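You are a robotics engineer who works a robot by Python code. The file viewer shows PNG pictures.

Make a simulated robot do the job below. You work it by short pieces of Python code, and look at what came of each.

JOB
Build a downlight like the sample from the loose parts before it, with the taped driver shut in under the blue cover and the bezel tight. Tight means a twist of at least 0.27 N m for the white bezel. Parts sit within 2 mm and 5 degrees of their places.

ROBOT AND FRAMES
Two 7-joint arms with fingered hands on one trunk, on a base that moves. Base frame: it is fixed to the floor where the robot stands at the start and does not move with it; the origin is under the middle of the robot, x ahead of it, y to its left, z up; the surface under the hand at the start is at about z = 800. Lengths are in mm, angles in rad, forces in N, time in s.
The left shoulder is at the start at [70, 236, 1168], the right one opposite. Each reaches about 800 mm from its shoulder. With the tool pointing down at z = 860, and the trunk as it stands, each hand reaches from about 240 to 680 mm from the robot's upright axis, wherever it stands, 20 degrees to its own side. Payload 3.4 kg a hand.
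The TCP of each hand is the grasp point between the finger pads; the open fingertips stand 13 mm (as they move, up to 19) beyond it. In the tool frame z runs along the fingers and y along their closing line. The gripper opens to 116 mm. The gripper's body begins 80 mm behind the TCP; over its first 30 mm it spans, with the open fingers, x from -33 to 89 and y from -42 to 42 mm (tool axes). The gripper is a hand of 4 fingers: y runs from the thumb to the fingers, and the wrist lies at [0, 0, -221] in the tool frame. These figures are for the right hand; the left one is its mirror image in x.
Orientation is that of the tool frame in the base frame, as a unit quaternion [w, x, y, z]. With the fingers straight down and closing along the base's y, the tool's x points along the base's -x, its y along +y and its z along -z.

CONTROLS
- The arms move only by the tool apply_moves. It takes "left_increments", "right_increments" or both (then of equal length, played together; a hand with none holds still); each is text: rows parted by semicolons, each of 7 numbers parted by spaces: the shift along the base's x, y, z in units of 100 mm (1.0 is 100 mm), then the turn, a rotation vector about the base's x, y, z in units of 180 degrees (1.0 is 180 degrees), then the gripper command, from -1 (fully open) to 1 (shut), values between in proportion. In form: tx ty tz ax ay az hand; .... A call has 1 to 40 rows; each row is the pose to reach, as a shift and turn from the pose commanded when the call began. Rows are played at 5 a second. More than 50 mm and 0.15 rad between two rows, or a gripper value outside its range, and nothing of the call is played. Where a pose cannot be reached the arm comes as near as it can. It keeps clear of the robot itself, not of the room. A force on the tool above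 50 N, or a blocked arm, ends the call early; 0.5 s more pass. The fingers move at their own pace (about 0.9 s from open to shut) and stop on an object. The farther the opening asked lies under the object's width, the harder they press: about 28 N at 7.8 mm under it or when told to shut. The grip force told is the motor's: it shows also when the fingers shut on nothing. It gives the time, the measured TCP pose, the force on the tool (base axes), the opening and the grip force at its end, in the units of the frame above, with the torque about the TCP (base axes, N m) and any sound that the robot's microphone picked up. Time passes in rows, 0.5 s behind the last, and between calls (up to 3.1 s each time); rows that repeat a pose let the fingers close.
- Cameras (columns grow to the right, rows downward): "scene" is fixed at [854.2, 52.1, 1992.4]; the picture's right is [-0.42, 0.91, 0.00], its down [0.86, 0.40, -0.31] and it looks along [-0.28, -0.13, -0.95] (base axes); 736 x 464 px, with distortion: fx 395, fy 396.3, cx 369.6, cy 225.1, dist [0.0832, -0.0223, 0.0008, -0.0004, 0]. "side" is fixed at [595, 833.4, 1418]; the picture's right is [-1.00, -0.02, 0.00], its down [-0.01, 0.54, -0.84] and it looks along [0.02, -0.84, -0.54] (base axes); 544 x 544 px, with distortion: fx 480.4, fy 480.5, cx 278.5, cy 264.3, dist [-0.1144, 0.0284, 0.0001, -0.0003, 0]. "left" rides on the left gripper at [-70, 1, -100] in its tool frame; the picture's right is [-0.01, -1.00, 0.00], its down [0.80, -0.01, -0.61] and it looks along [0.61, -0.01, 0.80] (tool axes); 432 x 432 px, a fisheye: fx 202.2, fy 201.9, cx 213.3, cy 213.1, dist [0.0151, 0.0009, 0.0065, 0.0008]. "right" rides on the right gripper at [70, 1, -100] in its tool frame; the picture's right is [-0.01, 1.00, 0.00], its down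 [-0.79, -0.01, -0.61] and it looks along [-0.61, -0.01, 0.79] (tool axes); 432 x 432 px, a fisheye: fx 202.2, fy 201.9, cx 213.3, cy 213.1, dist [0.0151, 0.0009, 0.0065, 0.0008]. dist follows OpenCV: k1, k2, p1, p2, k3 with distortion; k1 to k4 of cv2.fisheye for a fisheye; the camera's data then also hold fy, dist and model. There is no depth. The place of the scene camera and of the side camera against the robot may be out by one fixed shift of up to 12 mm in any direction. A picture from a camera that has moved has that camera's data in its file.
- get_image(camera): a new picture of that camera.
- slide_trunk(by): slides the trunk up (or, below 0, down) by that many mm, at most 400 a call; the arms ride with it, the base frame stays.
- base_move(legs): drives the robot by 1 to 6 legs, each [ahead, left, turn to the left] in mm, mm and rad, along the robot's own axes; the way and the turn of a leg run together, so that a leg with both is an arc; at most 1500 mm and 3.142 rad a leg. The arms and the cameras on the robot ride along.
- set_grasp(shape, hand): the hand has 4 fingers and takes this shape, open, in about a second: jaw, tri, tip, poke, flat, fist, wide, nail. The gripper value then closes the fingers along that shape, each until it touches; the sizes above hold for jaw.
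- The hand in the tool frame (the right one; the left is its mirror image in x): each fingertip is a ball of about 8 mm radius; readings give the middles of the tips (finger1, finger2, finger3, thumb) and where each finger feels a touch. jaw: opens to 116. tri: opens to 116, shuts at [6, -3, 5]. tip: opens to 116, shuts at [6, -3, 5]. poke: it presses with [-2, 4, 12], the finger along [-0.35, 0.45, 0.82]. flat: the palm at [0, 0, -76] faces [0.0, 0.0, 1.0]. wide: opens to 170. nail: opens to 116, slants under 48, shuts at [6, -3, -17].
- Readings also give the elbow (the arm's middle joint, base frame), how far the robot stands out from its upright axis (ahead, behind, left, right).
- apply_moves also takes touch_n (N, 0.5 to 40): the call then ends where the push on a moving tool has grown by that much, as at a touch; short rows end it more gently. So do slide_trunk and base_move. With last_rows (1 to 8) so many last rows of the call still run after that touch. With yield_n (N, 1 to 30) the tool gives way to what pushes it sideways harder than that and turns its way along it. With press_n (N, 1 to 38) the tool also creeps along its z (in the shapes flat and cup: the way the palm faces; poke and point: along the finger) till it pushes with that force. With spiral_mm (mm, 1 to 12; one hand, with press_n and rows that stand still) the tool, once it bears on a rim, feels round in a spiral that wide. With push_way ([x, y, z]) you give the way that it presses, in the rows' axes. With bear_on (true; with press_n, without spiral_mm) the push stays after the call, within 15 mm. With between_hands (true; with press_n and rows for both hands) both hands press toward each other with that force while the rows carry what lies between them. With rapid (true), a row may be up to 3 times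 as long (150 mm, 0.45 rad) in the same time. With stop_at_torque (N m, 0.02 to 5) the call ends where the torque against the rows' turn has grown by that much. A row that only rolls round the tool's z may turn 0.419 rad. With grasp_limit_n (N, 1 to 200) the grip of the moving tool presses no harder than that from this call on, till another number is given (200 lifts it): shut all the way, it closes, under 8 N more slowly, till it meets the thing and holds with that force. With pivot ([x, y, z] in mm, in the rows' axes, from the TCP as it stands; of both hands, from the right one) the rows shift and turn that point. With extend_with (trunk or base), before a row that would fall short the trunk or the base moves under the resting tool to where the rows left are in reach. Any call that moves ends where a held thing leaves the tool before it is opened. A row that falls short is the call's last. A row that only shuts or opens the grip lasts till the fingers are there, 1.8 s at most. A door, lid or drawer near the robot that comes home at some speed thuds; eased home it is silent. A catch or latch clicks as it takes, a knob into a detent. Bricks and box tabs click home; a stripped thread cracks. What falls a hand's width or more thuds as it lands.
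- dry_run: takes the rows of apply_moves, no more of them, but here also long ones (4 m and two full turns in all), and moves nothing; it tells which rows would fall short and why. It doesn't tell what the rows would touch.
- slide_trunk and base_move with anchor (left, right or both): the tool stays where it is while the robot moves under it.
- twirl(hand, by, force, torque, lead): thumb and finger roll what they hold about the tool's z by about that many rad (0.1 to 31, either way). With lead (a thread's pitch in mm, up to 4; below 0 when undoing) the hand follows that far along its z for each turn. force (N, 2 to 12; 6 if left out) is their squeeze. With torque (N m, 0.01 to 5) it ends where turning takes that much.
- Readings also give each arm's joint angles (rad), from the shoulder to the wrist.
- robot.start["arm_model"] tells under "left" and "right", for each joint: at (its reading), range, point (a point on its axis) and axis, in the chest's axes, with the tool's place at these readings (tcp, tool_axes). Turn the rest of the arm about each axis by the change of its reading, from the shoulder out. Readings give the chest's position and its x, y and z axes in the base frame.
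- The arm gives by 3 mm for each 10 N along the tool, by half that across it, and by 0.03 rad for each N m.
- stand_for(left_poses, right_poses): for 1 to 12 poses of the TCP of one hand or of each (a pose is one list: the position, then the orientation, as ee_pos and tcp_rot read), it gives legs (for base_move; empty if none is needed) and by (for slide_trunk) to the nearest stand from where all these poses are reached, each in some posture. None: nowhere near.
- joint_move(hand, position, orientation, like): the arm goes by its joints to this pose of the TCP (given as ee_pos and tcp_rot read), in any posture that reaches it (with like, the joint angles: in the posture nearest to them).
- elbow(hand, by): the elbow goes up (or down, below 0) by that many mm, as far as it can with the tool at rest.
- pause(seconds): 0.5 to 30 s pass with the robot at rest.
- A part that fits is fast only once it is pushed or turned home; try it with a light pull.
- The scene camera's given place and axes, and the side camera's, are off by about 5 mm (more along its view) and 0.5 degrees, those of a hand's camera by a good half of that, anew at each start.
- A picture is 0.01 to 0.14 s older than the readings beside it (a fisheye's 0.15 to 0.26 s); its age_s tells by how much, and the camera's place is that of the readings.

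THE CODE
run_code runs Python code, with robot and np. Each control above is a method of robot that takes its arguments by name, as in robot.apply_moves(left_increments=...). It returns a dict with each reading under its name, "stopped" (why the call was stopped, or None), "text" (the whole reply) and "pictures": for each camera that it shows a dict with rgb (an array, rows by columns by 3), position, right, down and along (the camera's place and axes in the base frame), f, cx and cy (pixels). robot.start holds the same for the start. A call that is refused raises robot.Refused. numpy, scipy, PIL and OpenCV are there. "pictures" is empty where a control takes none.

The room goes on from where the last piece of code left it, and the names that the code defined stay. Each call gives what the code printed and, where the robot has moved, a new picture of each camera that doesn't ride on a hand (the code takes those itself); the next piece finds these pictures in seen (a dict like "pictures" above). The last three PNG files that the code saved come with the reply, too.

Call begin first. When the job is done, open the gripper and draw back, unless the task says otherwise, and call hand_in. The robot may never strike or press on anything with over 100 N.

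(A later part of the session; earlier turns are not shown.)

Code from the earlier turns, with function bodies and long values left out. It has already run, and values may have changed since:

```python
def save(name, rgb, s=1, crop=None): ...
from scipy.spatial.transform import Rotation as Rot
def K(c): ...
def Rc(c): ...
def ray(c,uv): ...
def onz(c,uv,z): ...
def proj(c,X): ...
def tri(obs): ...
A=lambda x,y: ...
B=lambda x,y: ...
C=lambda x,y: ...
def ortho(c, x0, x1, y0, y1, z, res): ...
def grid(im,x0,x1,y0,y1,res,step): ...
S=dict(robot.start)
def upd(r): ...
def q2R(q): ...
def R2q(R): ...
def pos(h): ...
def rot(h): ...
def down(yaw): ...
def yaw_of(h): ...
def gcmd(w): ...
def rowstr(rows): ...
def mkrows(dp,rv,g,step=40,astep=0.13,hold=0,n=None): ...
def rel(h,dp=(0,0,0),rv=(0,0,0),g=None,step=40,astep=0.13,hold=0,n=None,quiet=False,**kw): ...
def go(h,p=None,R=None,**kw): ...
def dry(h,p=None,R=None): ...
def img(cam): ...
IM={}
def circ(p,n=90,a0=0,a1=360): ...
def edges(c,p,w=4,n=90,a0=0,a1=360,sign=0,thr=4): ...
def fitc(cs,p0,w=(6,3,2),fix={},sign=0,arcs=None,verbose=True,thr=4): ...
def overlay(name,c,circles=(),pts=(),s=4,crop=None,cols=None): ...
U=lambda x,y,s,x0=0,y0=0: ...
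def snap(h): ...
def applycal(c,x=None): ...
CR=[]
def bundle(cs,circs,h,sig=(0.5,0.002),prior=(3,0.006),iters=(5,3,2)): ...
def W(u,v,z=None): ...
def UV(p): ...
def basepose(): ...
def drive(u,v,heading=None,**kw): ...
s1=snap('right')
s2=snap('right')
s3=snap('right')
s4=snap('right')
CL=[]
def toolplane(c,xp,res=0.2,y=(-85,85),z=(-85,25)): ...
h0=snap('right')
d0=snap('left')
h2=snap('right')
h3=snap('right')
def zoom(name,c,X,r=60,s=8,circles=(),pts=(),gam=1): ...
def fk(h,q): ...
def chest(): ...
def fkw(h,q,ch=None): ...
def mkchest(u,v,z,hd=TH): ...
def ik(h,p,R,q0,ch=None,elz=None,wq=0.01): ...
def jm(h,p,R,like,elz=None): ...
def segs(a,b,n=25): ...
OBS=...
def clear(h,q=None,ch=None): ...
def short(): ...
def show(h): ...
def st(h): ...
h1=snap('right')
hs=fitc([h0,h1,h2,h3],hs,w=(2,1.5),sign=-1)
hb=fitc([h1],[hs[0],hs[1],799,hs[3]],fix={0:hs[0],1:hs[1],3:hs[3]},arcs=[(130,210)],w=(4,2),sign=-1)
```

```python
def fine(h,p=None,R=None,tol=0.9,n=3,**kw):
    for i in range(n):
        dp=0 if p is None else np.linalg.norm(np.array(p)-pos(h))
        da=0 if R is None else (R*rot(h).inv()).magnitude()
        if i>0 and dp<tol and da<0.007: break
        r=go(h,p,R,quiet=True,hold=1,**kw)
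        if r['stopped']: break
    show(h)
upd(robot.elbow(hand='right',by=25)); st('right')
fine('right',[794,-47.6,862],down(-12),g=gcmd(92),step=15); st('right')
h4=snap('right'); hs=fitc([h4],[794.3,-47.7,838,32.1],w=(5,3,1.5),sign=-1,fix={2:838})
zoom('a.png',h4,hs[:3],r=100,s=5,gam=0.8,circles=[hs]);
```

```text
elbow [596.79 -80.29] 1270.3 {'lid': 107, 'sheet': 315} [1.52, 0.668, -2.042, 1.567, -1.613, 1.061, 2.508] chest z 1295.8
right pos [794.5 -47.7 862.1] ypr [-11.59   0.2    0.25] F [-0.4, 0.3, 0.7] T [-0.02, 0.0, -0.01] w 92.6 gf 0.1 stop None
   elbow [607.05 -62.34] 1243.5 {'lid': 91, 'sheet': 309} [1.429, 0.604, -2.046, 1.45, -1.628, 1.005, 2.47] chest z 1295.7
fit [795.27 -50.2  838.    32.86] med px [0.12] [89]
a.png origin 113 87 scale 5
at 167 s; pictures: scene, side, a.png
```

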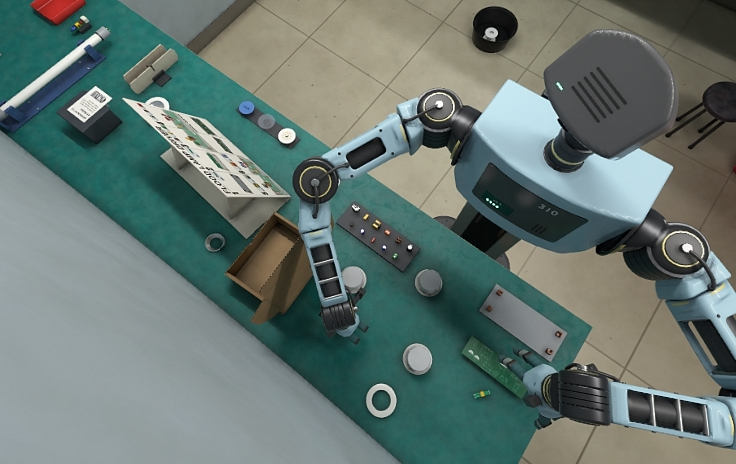

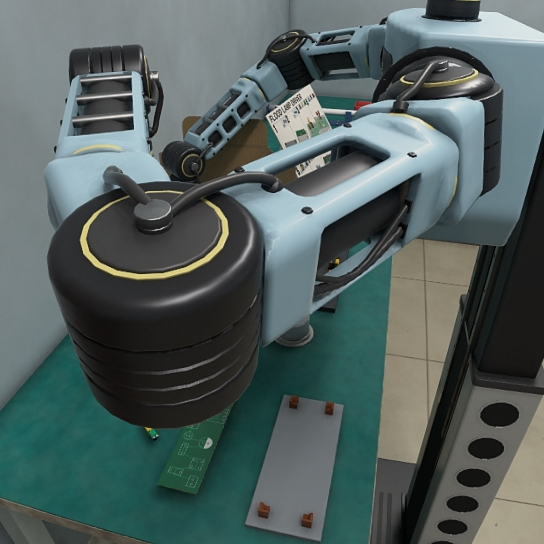

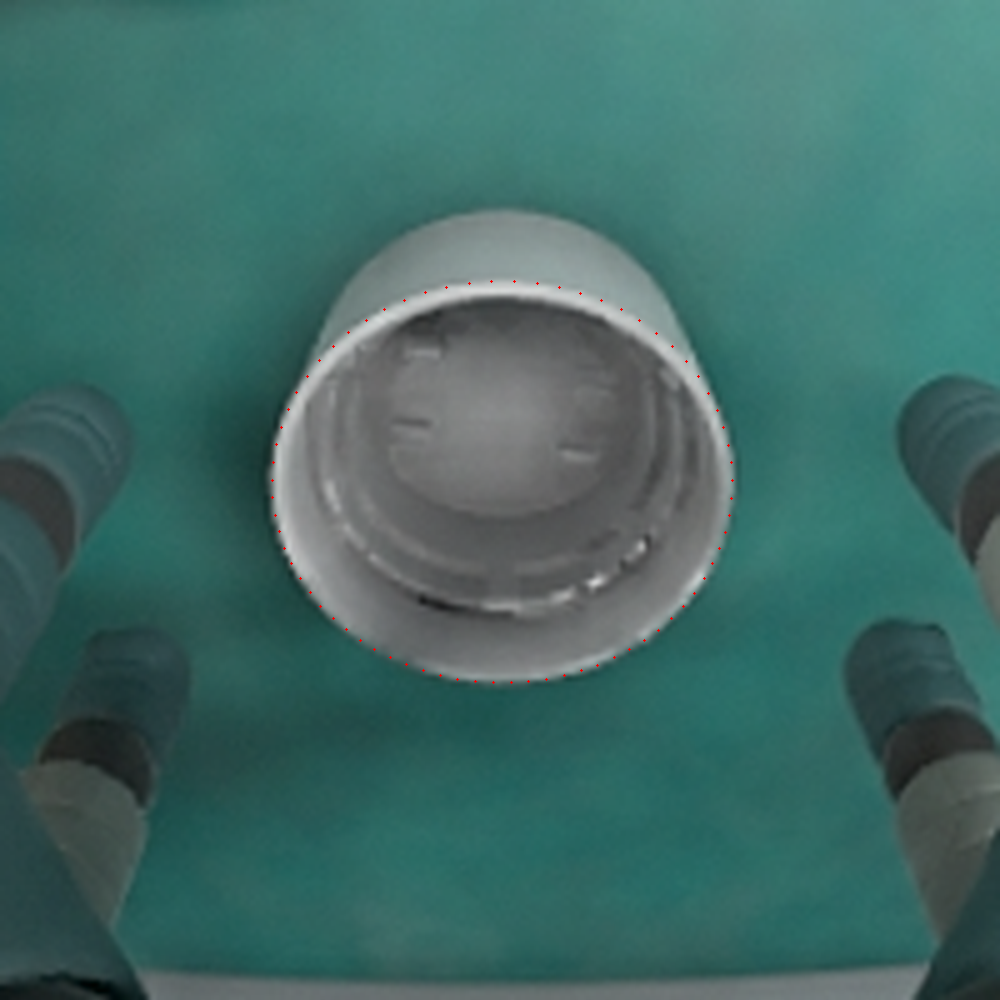

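```python
MOUNT={}
for h,L in(('right',CR+[s1,s2,s3,s4,h0,h1,h2,h3,h4]),('left',CL+[d0,IM['under']])):
    Ps=[];Rs=[]
    for c in L:
        d=applycal(c); Ps.append(c['tR'].inv().apply(d['position']-c['tp'])); Rs.append(c['tR'].inv()*Rot.from_matrix(Rc(d).T))
    MOUNT[h]=(np.mean(Ps,0),Rot.concatenate(Rs).mean()); print(h,MOUNT[h][0],np.std(Ps,0),MOUNT[h][1].as_matrix().T.round(4).tolist())
def setpose(c,tp,tR):
    d=dict(c); m=MOUNT[c['h']]; d['tp']=np.array(tp,float); d['tR']=tR
    d['position']=tp+tR.apply(m[0]); M=(tR*m[1]).as_matrix(); d['right'],d['down'],d['along']=M[:,0],M[:,1],M[:,2]; return d
def snap(h,n=1):
    ims=[]
    for i in range(n):
        r=robot.get_image(camera=h); c=dict(r['pictures'][h]); ims.append(c['rgb'].astype(float))
    c['h']=h; c['raw']={k:np.array(c[k],float) for k in('position','right','down','along')}
    c['rgb']=np.round(np.mean(ims,0)).astype(np.uint8)
    return setpose(c,pos(h).copy(),rot(h))
RH=32.5
c=snap('right'); hs=fitc([c],[795,-49,838,RH],w=(5,3,1.5),sign=-1,fix={3:RH}); print(hs[:3]-pos('right'))
rel('right',[hs[0]-pos('right')[0],hs[1]-pos('right')[1],-32],step=8,touch_n=4,hold=1); st('right')
c=snap('right'); hs=fitc([c],hs,w=(5,3,1.5),sign=-1,fix={3:RH}); print(hs[:3]-pos('right'))
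zoom('a.png',c,hs[:3],r=100,s=5,gam=0.8,circles=[hs]);
```

```text
right [ 68.61  -0.84 -99.75] [0.77 0.89 0.74] [[-0.0103, 0.9999, 0.0007], [-0.796, -0.0078, -0.6052], [-0.6052, -0.0068, 0.7961]]
left [-67.07   1.28 -98.82] [0.99 0.83 0.7 ] [[-0.0045, -1.0, -0.0027], [0.7988, -0.002, -0.6016], [0.6016, -0.0049, 0.7988]]
fit [796.21 -49.86 838.92  32.5 ] med px [0.12] [89]
[  1.71  -2.16 -23.18]
right pos [796.4 -50.2 829.1] ypr [-11.82   0.2    0.25] F [-0.7, 0.3, -0.1] T [-0.03, -0.01, -0.01] w 92.6 gf 0.1 stop None
   elbow [606.71 -53.1 ] 1229.6 {'lid': 79, 'sheet': 307} [1.351, 0.552, -2.046, 1.335, -1.628, 0.955, 2.428] chest z 1295.7
fit [795.91 -50.41 836.87  32.5 ] med px [0.13] [88]
[-0.49 -0.21  7.77]
a.png origin 115 110 scale 5
at 169 s; pictures: scene, side, a.png
```

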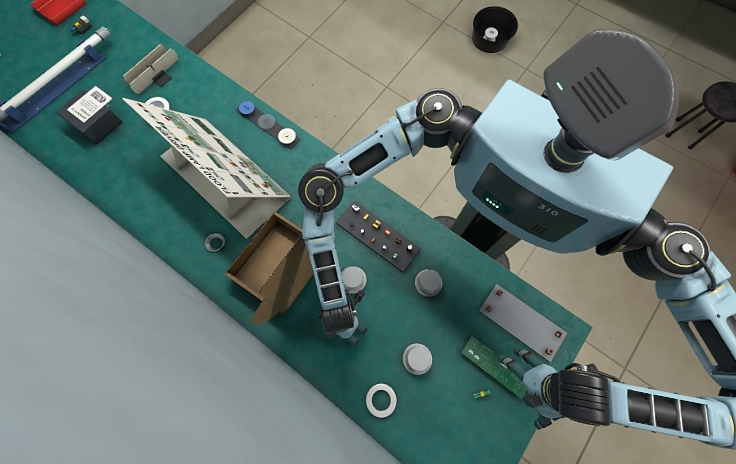

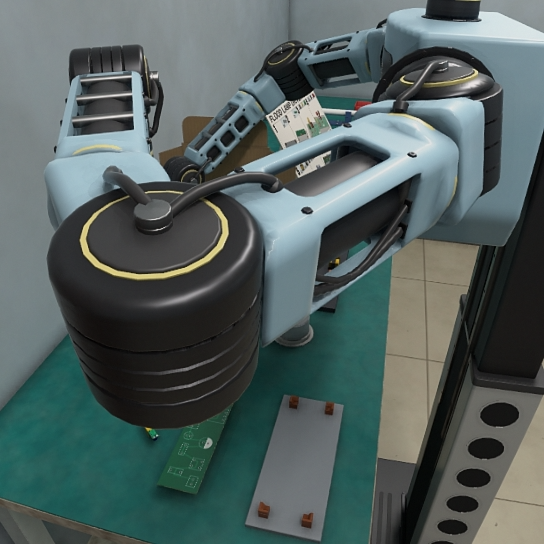

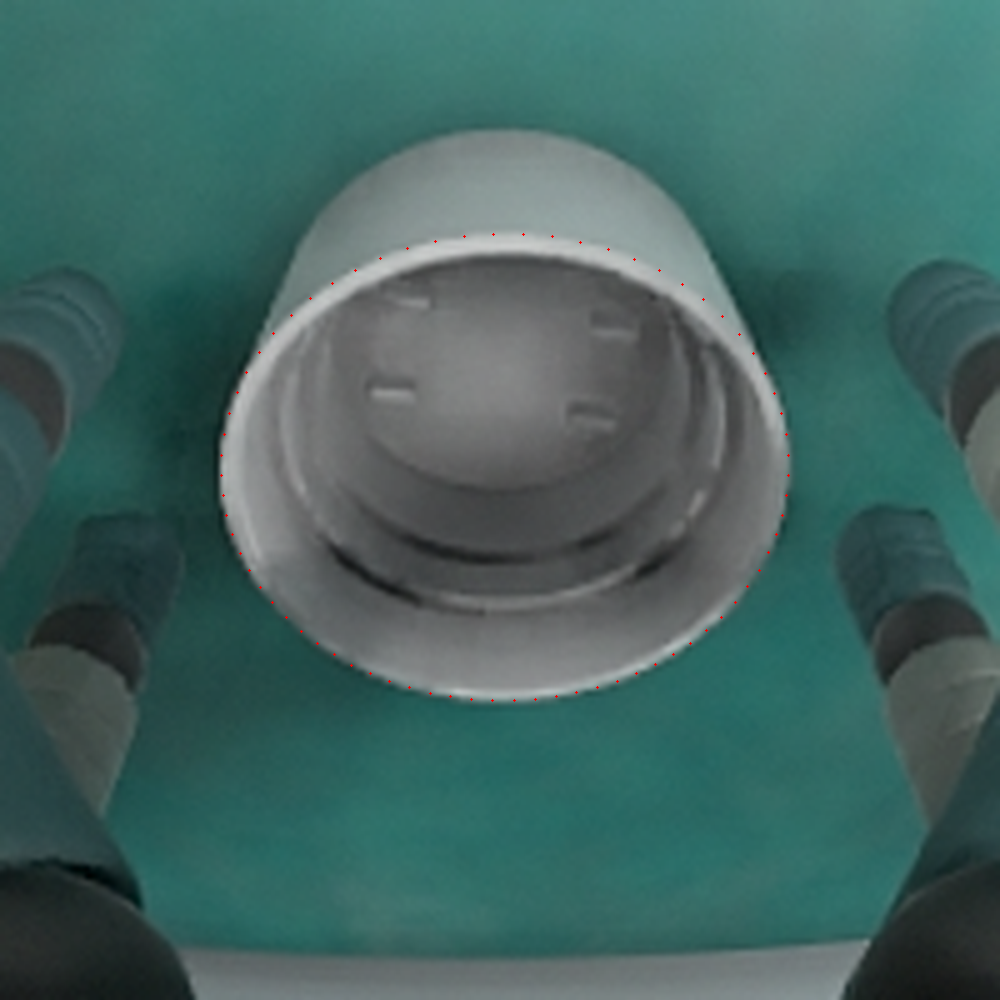

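```python
rel('right',g=gcmd(64),hold=2)
rel('right',g=1,hold=3,grasp_limit_n=12); print(S['right_fingertips'])
c=snap('right'); hs=fitc([c],hs,w=(5,3,1.5),sign=-1,fix={3:RH}); print(hs[:3]-pos('right'))
rel('right',[0,0,30],step=10,hold=3); print(S['text'])
c=snap('right',3); hs=fitc([c],np.r_[pos('right')+[0,0,8],RH],w=(5,3,1.5),sign=-1,fix={3:RH}); print(hs[:3]-pos('right'))
zoom('a.png',c,hs[:3],r=100,s=5,gam=0.8,circles=[hs]);
```

```text
right pos [796.4 -50.3 829.1] ypr [-11.82   0.09   0.24] F [0.3, -0.2, 0.4] T [0.01, -0.03, 0.02] w 64.9 gf 0.1 stop None
right pos [796.3 -50.1 828.8] ypr [-11.82   0.09   0.24] F [0.5, 0.5, 0.2] T [0.02, -0.01, 0.02] w 46.6 gf 12.0 stop None right_touch: [[16.0, 28.0, 3.7], [-15.8, 26.5, 3.4], [-14.9, -25.2, 1.7], [17.2, -27.0, 3.3]]
[[19.0, 33.4, 5.1], [-19.0, 29.9, 3.2], [-19.0, -29.2, 3.6], [18.7, -32.6, 4.2]]
fit [795.33 -49.25 839.45  32.5 ] med px [0.23] [87]
[-0.97  0.85 10.65]
right pos [795.  -50.2 860.7] ypr [-11.82   0.09   0.24] F [1.2, 0.2, -1.3] T [0.0, -0.02, -0.01] w 46.6 gf 11.9 stop None right_touch: [[15.7, 28.0, 3.4], [-15.3, 26.4, 3.1], [-15.0, -26.5, 1.9], [16.7, -27.0, 2.6]]
clock: 173.5
left_ee_pos: [760.6, 372.6, 1101.2]
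left_tcp_rot: [0.002, 0.94, -0.34, 0.0]
left_wrist_force: [0.7, 0.1, -0.3]
left_mean force: [0.16, -0.05, 0.29]
left_wrist_torque: [0.03, -0.01, 0.02]
left_gripper_width: 116.0
left_grasp_force: 0.0
left_shape: jaw
left_fingertips: [[-19.3, 67.0, 5.7], [19.1, 66.3, 5.6], [19.4, -66.5, 5.0], [-18.6, -65.8, 5.1]]
left_joint angles: [1.393, 1.129, -1.283, 2.239, -1.552, 1.714, 2.171]
left_elbow: [647.2, 654.0, 1278.1]
right_ee_pos: [795.0, -50.2, 860.7]
right_tcp_rot: [-0.001, 0.103, 0.995, 0.002]
right_wrist_force: [1.2, 0.2, -1.3]
right_mean force: [-0.41, -0.18, -0.59]
right_wrist_torque: [0.0, -0.02, -0.01]
right_gripper_width: 46.6
right_grasp_force: 11.9
right_shape: jaw
right_fingertips: [[19.0, 33.4, 5.1], [-19.0, 29.9, 3.2], [-19.0, -29.2, 3.6], [18.7, -32.6, 4.2]]
right_touch: [[15.7, 28.0, 3.4], [-15.3, 26.4, 3.1], [-15.0, -26.5, 1.9], [16.7, -27.0, 2.6]]
right_joint angles: [1.419, 0.606, -2.035, 1.436, -1.63, 1.007, 2.459]
right_elbow: [576.1, -190.3, 1244.9]
right joints allow a turn about the tool's z of: [0.524, -5.411]
trunk travel left (down, up): [-802.0, 138.0]
robot x, y, heading: [347.6, 232.1, -0.197]
stands out: [545.0, 263.0, 539.0, 446.0]
chest position: [352.8, 231.9, 1295.7]
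chest axes: [[0.981, -0.1941, -0.0029], [0.1941, 0.981, -0.0003], [0.0029, -0.0003, 1.0]]
fit [793.72 -49.38 871.69  32.5 ] med px [0.3] [88]
[-1.28  0.82 10.99]
a.png origin 117 112 scale 5
at 174 s; pictures: scene, side, a.png
```

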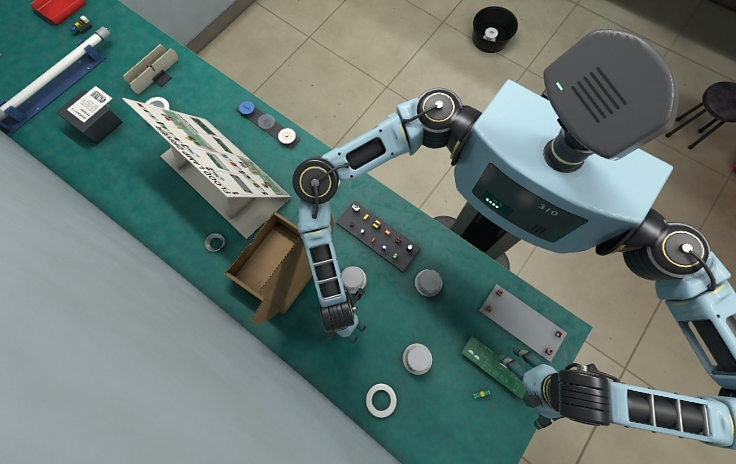

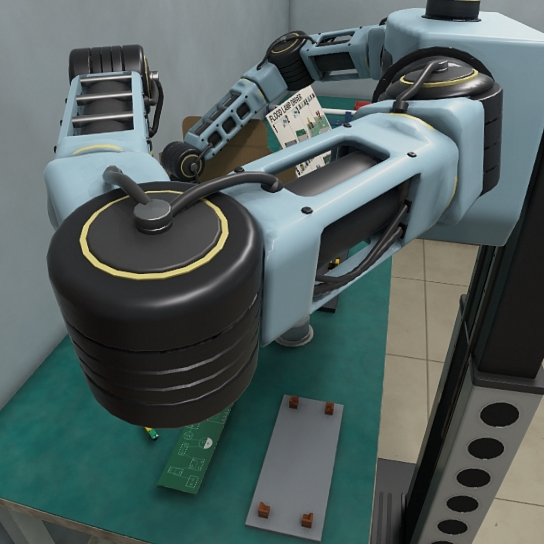

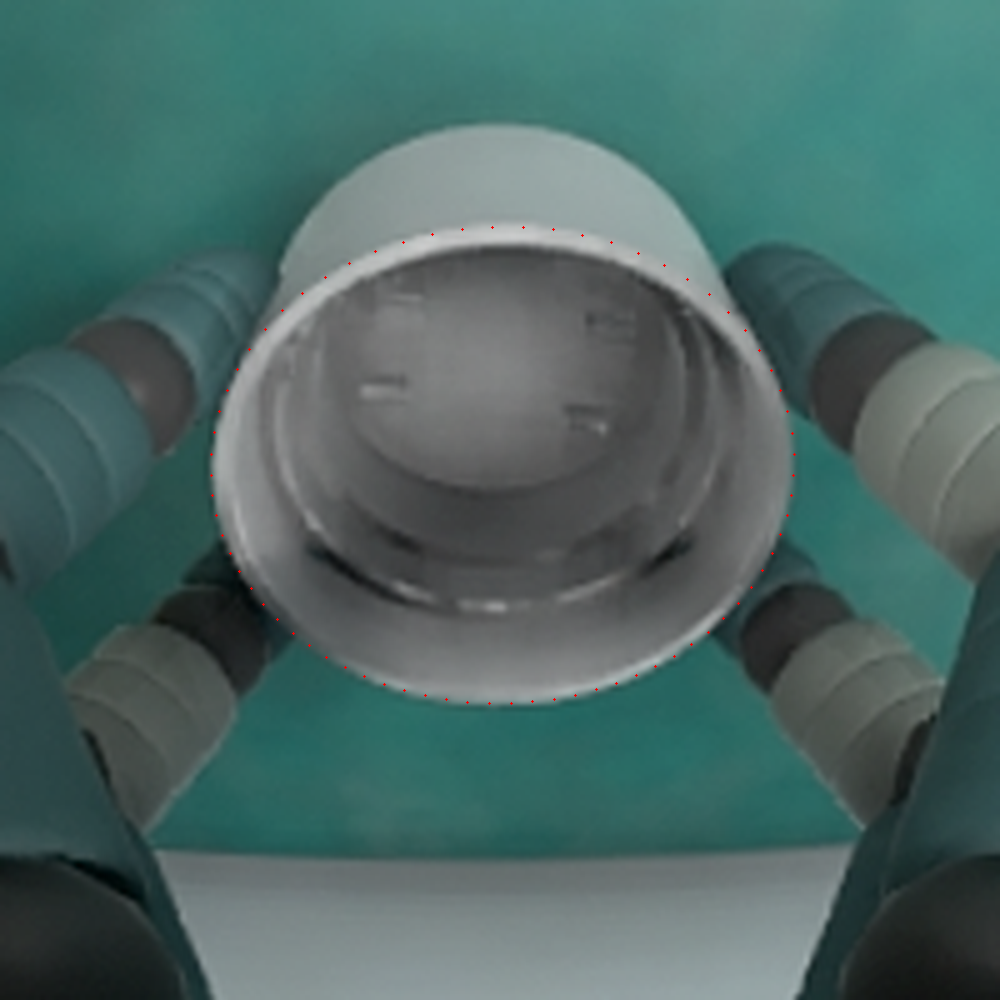

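```python
go('right',[795,-50,1000],down(-12),step=25); st('right')
go('right',W(640,100,1020),down(-12),step=25); st('right')
go('left',[790,364,950],down(140),step=30); st('left')
go('left',[792,366,880],down(140),step=20,hold=2); st('left')
d1=snap('left',2)
zoom('a.png',d1,[795,364,805],r=50,s=10,gam=0.8);
```

```text
right pos [ 796.6  -49.4 1001. ] ypr [-12.17   0.25  -0.2 ] F [0.1, 0.6, -2.1] T [0.03, -0.01, -0.01] w 46.1 gf 11.8 stop None right_touch: [[16.1, 28.1, 4.7], [-16.0, 24.8, 3.5], [-16.1, -24.9, 4.0], [16.6, -26.6, 4.1]]
   elbow [588.   -98.43] 1312.1 {'lid': 162, 'sheet': 339} [1.707, 0.738, -1.958, 1.679, -1.501, 1.271, 2.498] chest z 1291.7
right pos [ 646.   -34.4 1018.3] ypr [-12.17   0.14  -0.22] F [0.4, 0.0, 0.0] T [0.0, -0.02, -0.06] w 45.6 gf 12.4 stop None right_touch: [[16.5, 27.9, 4.8], [-15.5, 24.9, 4.7], [-16.2, -25.4, 4.8], [17.2, -26.8, 3.8]]
   elbow [ 510.92 -166.81] 1315.4 {'lid': 156, 'sheet': 346} [1.787, 1.117, -2.011, 2.344, -1.677, 1.333, 2.806] chest z 1297.3
left pos [790.3 364.  950.6] ypr [140.12   0.15  -0.07] F [-0.1, 0.0, -0.1] T [-0.01, 0.03, 0.03] w 116.0 gf 0.2 stop None right_touch: [[16.4, 26.9, 3.3], [-15.7, 25.2, 4.4], [-15.9, -25.1, 4.3], [17.0, -27.6, 4.8]]
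   elbow [510.55 759.9 ] 1222.7 {'lid': 570, 'sheet': 804} [1.119, 1.012, -1.464, 2.012, -1.904, 1.421, 2.084] chest z 1297.3
left pos [790.5 366.5 879. ] ypr [139.76  -0.29   0.14] F [-0.3, -0.4, -0.6] T [0.02, 0.02, -0.01] w 116.0 gf 0.2 stop None right_touch: [[15.8, 27.3, 3.6], [-16.6, 24.7, 4.5], [-15.8, -25.5, 4.0], [16.5, -27.2, 3.5]]
   elbow [510.53 748.55] 1203.1 {'lid': 571, 'sheet': 807} [1.004, 0.951, -1.525, 1.88, -2.03, 1.281, 2.053] chest z 1297.3
a.png origin 164 112 scale 10
at 181 s; pictures: scene, side, a.png
```

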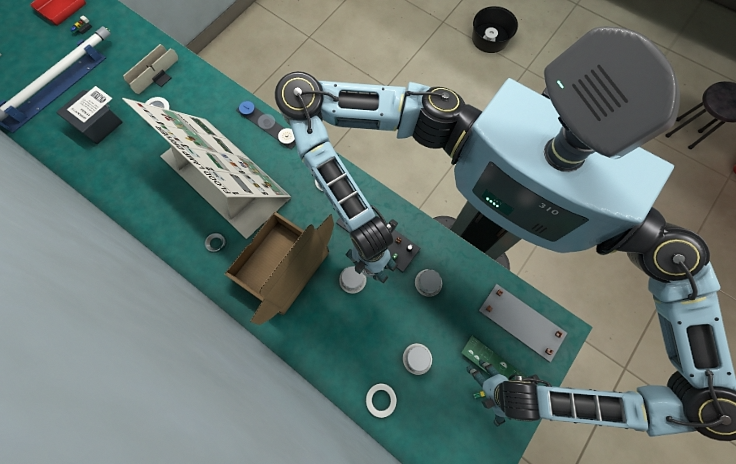

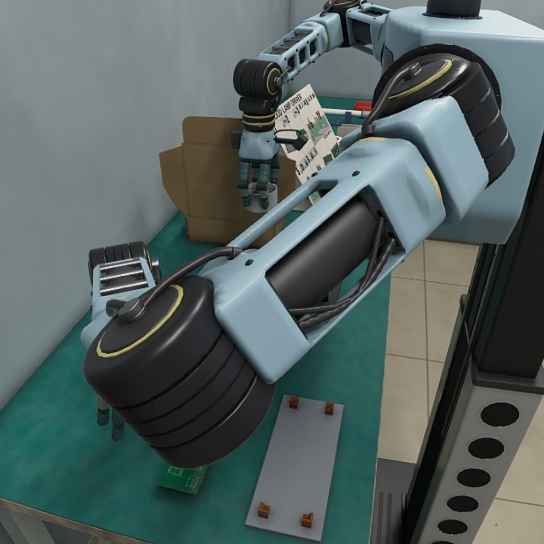

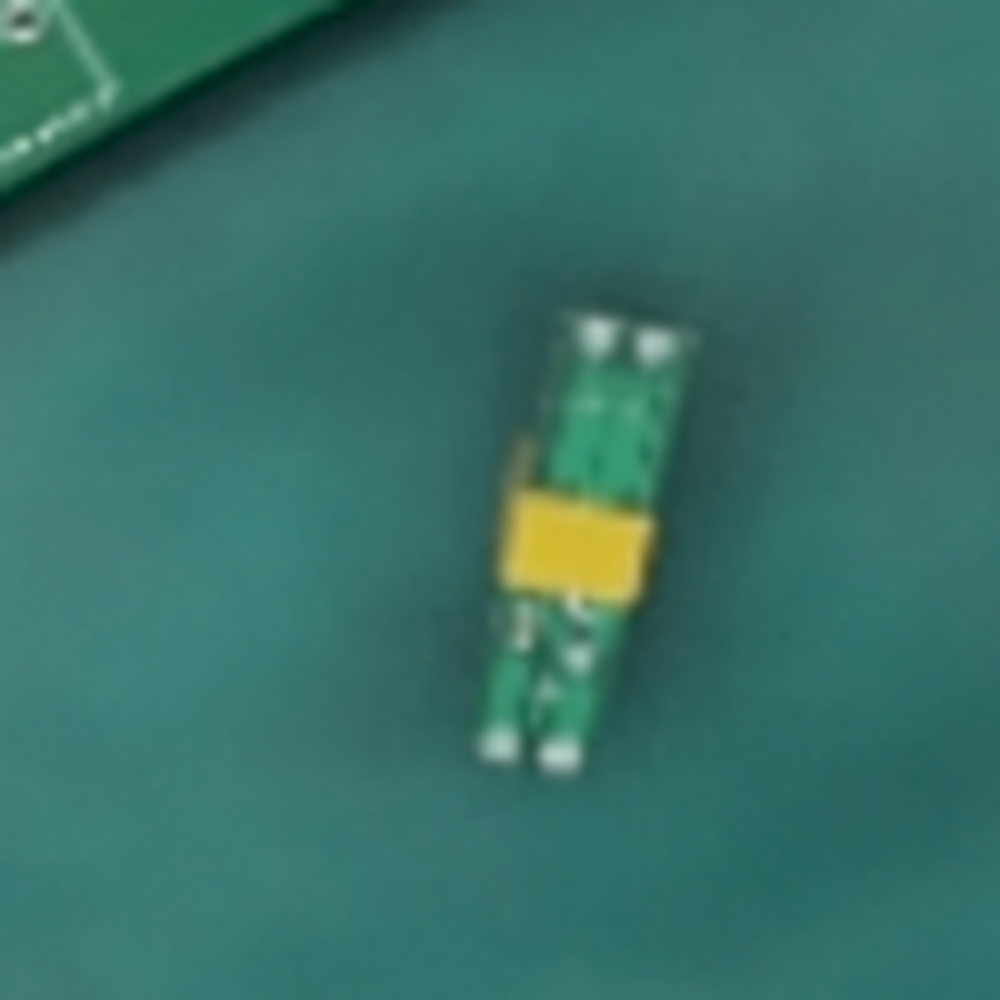

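```python
def intool(h,X): return rot(h).inv().apply(np.array(X)-pos(h))
c=snap('right'); hs=fitc([c],np.r_[pos('right')+[0,0,10],RH],w=(5,3,1.5),sign=-1,fix={3:RH}); print(intool('right',hs[:3]),S['right_fingertips'])
go('left',[800,365,850],down(132),step=20,hold=2)
d2=snap('left',2)
go('left',[765,335,850],down(222-360*0),step=20,hold=2); st('left')
d3=snap('left',2)
go('left',[835,400,850],down(42),step=20,hold=2,astep=0.14); st('left')
d4=snap('left',2)
for n,c in(('a.png',d2),('b.png',d3),('c.png',d4)): zoom(n,c,[797,364,805],r=50,s=10,gam=0.8)
c=snap('right'); hs=fitc([c],np.r_[pos('right')+[0,0,10],RH],w=(5,3,1.5),sign=-1,fix={3:RH}); print(intool('right',hs[:3]),S['right_fingertips'])
```

```text
fit [ 645.97  -33.85 1030.59   32.5 ] med px [0.22] [89]
[  0.25   0.22 -12.29] [[18.8, 31.9, 4.3], [-19.4, 29.4, 3.8], [-19.0, -29.2, 3.6], [18.6, -31.7, 3.9]]
left pos [800.9 363.1 849.3] ypr [131.99  -0.05   0.1 ] F [0.2, -0.5, 0.5] T [-0.03, -0.02, 0.02] w 116.0 gf 0.0 stop None right_touch: [[16.4, 27.8, 3.7], [-16.0, 25.2, 3.9], [-15.3, -25.1, 4.1], [17.2, -26.2, 4.4]]
left pos [763.7 334.5 849.8] ypr [-137.8    -0.11    0.04] F [-0.6, -0.7, 0.5] T [-0.02, 0.01, 0.02] w 116.0 gf 0.1 stop None right_touch: [[16.0, 27.2, 3.5], [-16.4, 25.4, 4.2], [-16.1, -24.6, 3.7], [17.5, -27.1, 4.4]]
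   elbow [402.72 624.59] 1042.4 {'lid': 532, 'sheet': 769} [0.075, 0.361, -0.44, 1.859, -2.779, 1.756, 3.014] chest z 1299.8
left pos [766.9 338.7 849. ] ypr [-131.74    0.23   -0.61] F [-0.4, -0.2, -0.3] T [0.01, -0.04, 0.02] w 116.0 gf 0.1 stop None left hand out of reach, approached as far as the arm can: row 2 (row 2: joint 5, 7 at its end (1 is at the shoulder); short by 3.0 mm and 0.157 rad) right_touch: [[14.9, 27.2, 3.6], [-15.8, 25.0, 4.1], [-15.6, -24.9, 3.7], [17.5, -26.7, 4.0]]
   elbow [392.75 602.41] 1035.0 {'lid': 538, 'sheet': 774} [0.037, 0.274, -0.342, 1.848, -2.854, 1.777, 3.016] chest z 1299.8
a.png origin 160 117 scale 10
b.png origin 163 165 scale 10
c.png origin 157 162 scale 10
fit [ 645.84  -34.18 1030.54   32.5 ] med px [0.21] [88]
[  0.28   0.19 -12.34] [[18.8, 31.9, 4.3], [-18.6, 29.2, 4.0], [-19.0, -29.2, 3.6], [18.6, -31.7, 3.9]]
at 187 s; pictures: scene, side, a.png, b.png, c.png
```

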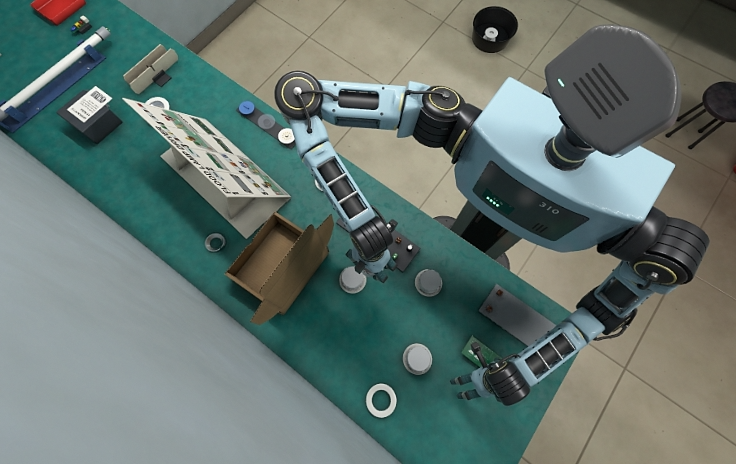

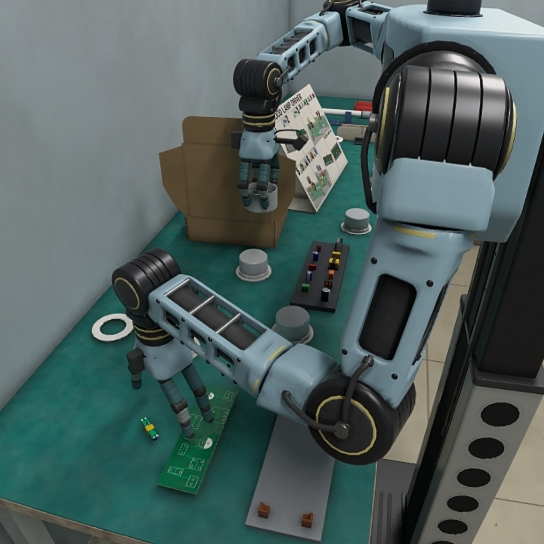

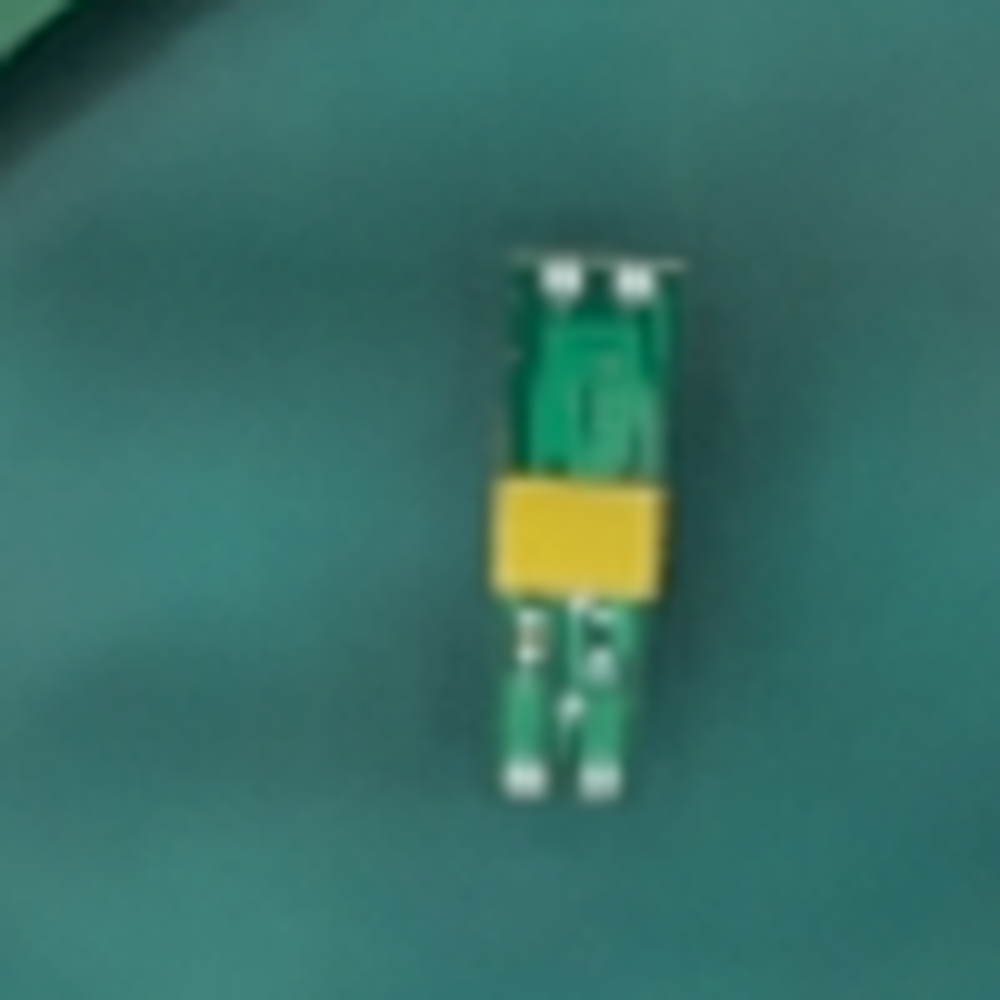

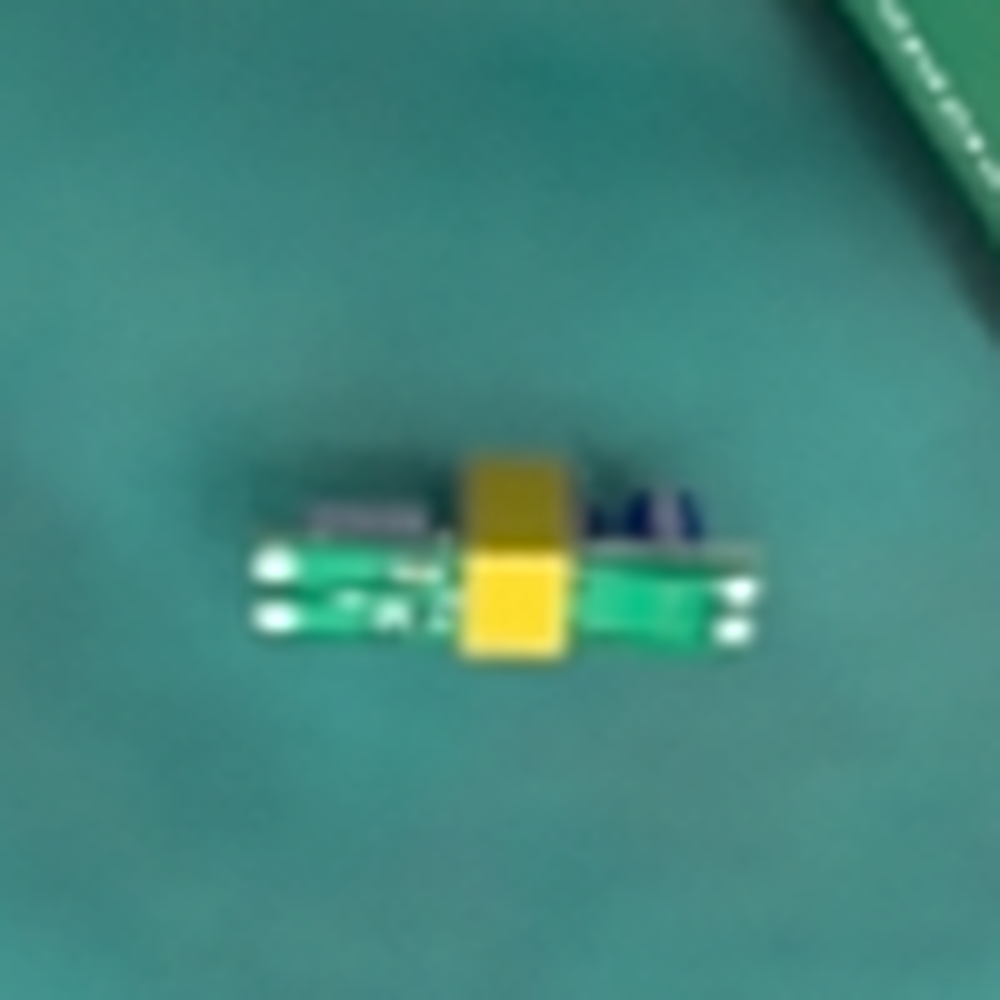

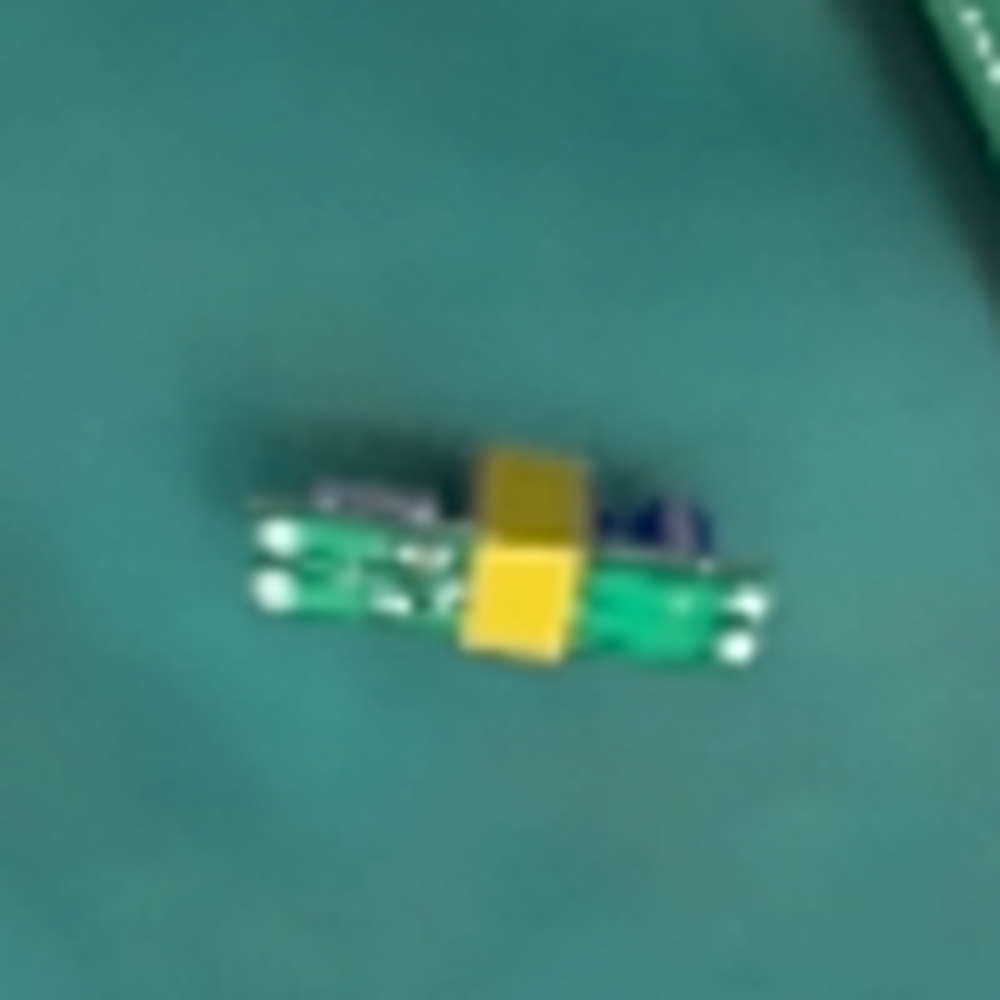

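```python
a2=lambda x,y:U(x,y,10,160,117); a3=lambda x,y:U(x,y,10,163,165)
PP=[]
for n,p,q in [('pad',(561,277),(740,589)),('pad',(634,280),(733,630)),('pad',(524,777),(273,566)),('pad',(600,779),(273,617)),('tape',(494,480),(568,552)),('tape',(664,488),(566,657)),('tape',(656,598),(461,655)),('tape',(493,592),(463,552)),('corner',(510,255),(762,552))]:
    X,e=tri([(d2,a2(*p)),(d3,a3(*q))]); PP.append(X); print(n,X,e)
PP=np.array(PP); cen=PP[:4].mean(0); ax=(PP[0]+PP[1]-PP[2]-PP[3])/2; print(cen,PP[4:8].mean(0),np.linalg.norm(ax),np.degrees(np.arctan2(ax[1],ax[0])))
e1=ax/np.linalg.norm(ax); e2=np.cross([0,0,1],e1); print((PP-cen)@np.array([e1,e2,[0,0,1]]).T)
for z in(796,798,800,802): print(z,proj(d3,[PP[4][0],PP[4][1],z]),a3(568,458))
go('left',[770,350,900],down(180),step=20); st('left')
go('left',[780,360,950],down(130),step=20); st('left')
upd(robot.elbow(hand='left',by=150)); st('left')
```

```text
pad [785.54 381.64 811.44] [array([0., 0.]), array([ 0., -0.])]
pad [789.46 384.87 811.21] [array([-0., -0.]), array([-0.,  0.])]
pad [811.3  349.33 811.46] [array([0.1, 0.1]), array([ 0.1, -0.1])]
pad [816.05 353.12 811.25] [array([0.1, 0.2]), array([ 0.1, -0.1])]
tape [792.36 367.05 812.03] [array([0. , 0.1]), array([ 0.1, -0. ])]
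tape [801.48 375.12 812.41] [array([-0.2, -0.3]), array([-0.2,  0.2])]
tape [807.6  368.08 812.18] [array([-0., -0.]), array([-0.,  0.])]
tape [798.36 360.22 812.21] [array([0.1, 0.1]), array([ 0.1, -0.1])]
corner [781.79 380.39 810.82] [array([-0.1, -0.2]), array([-0.2,  0.1])]
[800.59 367.24 811.34] [799.95 367.62 812.21] 41.363637565160886 129.2520741567064
[[ 20.67   2.54   0.11]
 [ 20.69  -2.54  -0.13]
 [-20.64   3.04   0.12]
 [-20.72  -3.04  -0.09]
 [  5.06   6.49   0.69]
 [  5.54  -5.68   1.07]
 [ -3.79  -5.97   0.84]
 [ -4.02   6.17   0.87]
 [ 22.08   6.24  -0.52]]
796 [[218.97 208.89]] (219.35, 210.35)
798 [[219.02 210.16]] (219.35, 210.35)
800 [[219.07 211.45]] (219.35, 210.35)
802 [[219.13 212.76]] (219.35, 210.35)
left pos [770.7 349.5 901.1] ypr [-179.66   -0.23    0.12] F [-0.7, 0.3, 0.4] T [0.0, 0.0, 0.0] w 116.0 gf 0.2 stop None right_touch: [[16.2, 26.8, 3.7], [-15.4, 24.3, 3.9], [-16.1, -25.3, 4.0], [16.6, -26.5, 4.1]]
   elbow [435.35 686.1 ] 1083.9 {'lid': 551, 'sheet': 786} [0.253, 0.637, -0.599, 1.986, -2.464, 1.777, 2.503] chest z 1298.7
left pos [780.1 360.8 950.8] ypr [129.59   0.05   0.15] F [0.5, 0.0, -0.2] T [0.01, -0.01, 0.0] w 116.0 gf 0.1 stop None right_touch: [[15.2, 26.6, 3.4], [-16.4, 24.5, 4.1], [-15.6, -25.3, 4.5], [16.7, -27.4, 4.3]]
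   elbow [467.88 725.19] 1131.9 {'lid': 566, 'sheet': 799} [0.483, 0.82, -0.744, 2.042, -2.206, 1.763, 1.744] chest z 1301.0
   elbow [521.92 757.43] 1266.8 {'lid': 565, 'sheet': 798} [1.442, 1.005, -1.829, 2.049, -1.812, 1.281, 1.976] chest z 1295.5
at 193 s; pictures: scene, side
```

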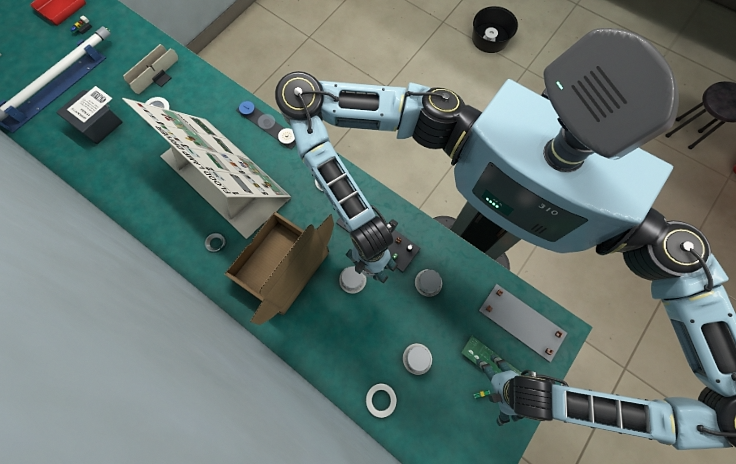

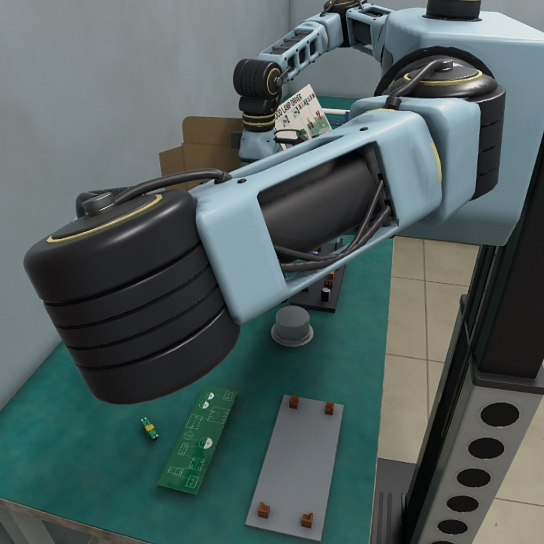

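```python
go('left',W(660,520,1000),down(130),step=30); st('left')
go('right',W(660,100,1020),down(-12),step=25)
r=drive(10,300)
r=drive(10,-600)
show('right'); st('right'); st('left')
print(UV(pos('right')))
```

```text
left pos [ 754.8  370.7 1000.6] ypr [130.2   0.   -0. ] F [-0.2, 0.6, 0.5] T [0.03, -0.01, 0.0] w 116.0 gf 0.1 stop None right_touch: [[15.3, 27.6, 3.7], [-15.9, 25.0, 4.3], [-15.2, -24.6, 3.6], [17.0, -27.5, 3.8]]
   elbow [500.54 773.71] 1284.0 {'lid': 571, 'sheet': 804} [1.515, 1.122, -1.768, 2.225, -1.744, 1.391, 2.019] chest z 1295.4
right pos [ 666.2  -42.8 1019.5] ypr [-12.17  -0.11  -0.01] F [-0.7, -0.1, -0.5] T [0.01, -0.03, -0.02] w 46.1 gf 12.0 stop None right_touch: [[15.3, 27.5, 4.2], [-16.1, 25.9, 4.7], [-15.7, -24.9, 3.7], [16.5, -27.5, 4.1]]
base [ 68.8  290.4   -0.19] [  6.4  298.37] None stands out [439.0, 263.0, 535.0, 535.0]
base [-125.4  -621.     -0.21] [   7.56 -633.49] None stands out [439.0, 263.0, 535.0, 534.0]
right pos [ 188.5 -901.7 1019.7] ypr [-12.52   0.13  -0.1 ] F [0.9, -0.5, -1.5] T [-0.01, 0.0, -0.01] w 46.1 gf 11.8 stop None right_touch: [[16.0, 27.1, 4.5], [-16.0, 25.0, 4.7], [-15.7, -25.1, 4.4], [17.2, -27.0, 4.5]]
   elbow [  228.82 -1101.71] 1319.7 {'lid': 810, 'sheet': 292} [1.796, 1.089, -2.0, 2.264, -1.637, 1.333, 2.738] chest z 1294.0
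   elbow [ 221.67 -161.93] 1279.2 {'lid': 416, 'sheet': 302} [1.515, 1.121, -1.768, 2.225, -1.742, 1.393, 2.018] chest z 1294.0
[ 373.33 -842.15]
at 205 s; pictures: scene, side
```

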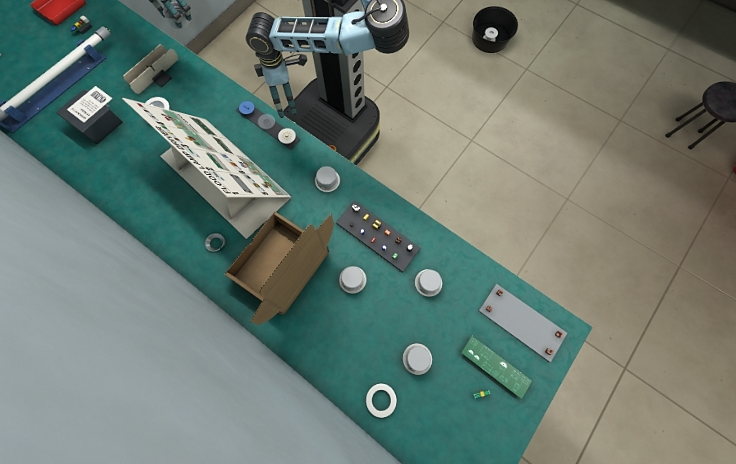

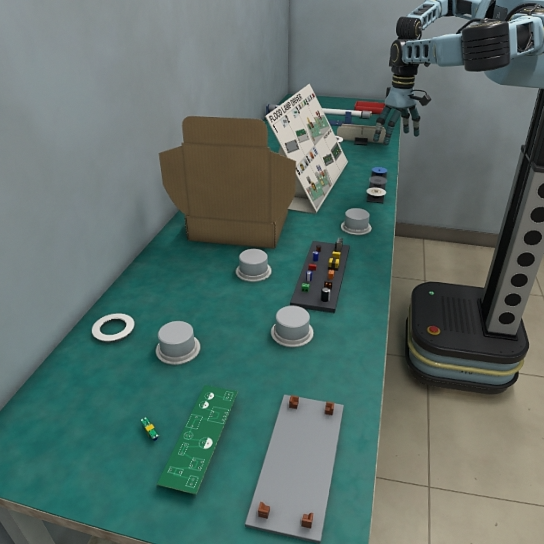

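```python
go('right',W(430,-760,930),down(-12),step=25); st('right')
go('right',W(430,-760,870),down(-12),step=15,hold=2); st('right')
c=snap('right'); hs=fitc([c],np.r_[pos('right')+[0,0,12],RH],w=(5,3,1.5),sign=-1,fix={3:RH}); print(intool('right',hs[:3]))
save('a.png',c['rgb'],2.5)
```

```text
right pos [ 262.3 -833.6  931.5] ypr [-11.93   0.11   0.01] F [0.2, -1.1, 0.0] T [0.0, -0.02, 0.02] w 46.1 gf 12.1 stop None right_touch: [[15.5, 27.3, 4.9], [-16.1, 24.5, 3.9], [-16.1, -25.0, 3.3], [17.4, -27.3, 4.6]]
   elbow [  312.61 -1012.16] 1277.0 {'lid': 715, 'sheet': 171} [1.548, 0.644, -1.99, 1.857, -1.721, 1.164, 2.817] chest z 1294.0
right pos [ 260.  -833.4  868.9] ypr [-11.93   0.13  -0.1 ] F [-0.7, -0.6, -0.8] T [-0.03, -0.01, -0.02] w 46.1 gf 12.4 stop None right_touch: [[16.1, 27.7, 4.3], [-16.0, 25.1, 4.3], [-16.3, -24.5, 3.7], [16.8, -27.4, 3.7]]
   elbow [  320.1  -1000.33] 1247.5 {'lid': 715, 'sheet': 147} [1.443, 0.579, -2.056, 1.742, -1.798, 1.051, 2.82] chest z 1293.0
fit [ 259.92 -833.24  881.17   32.5 ] med px [0.18] [71]
[  0.13   0.11 -12.27]
at 209 s; pictures: scene, side, a.png
```

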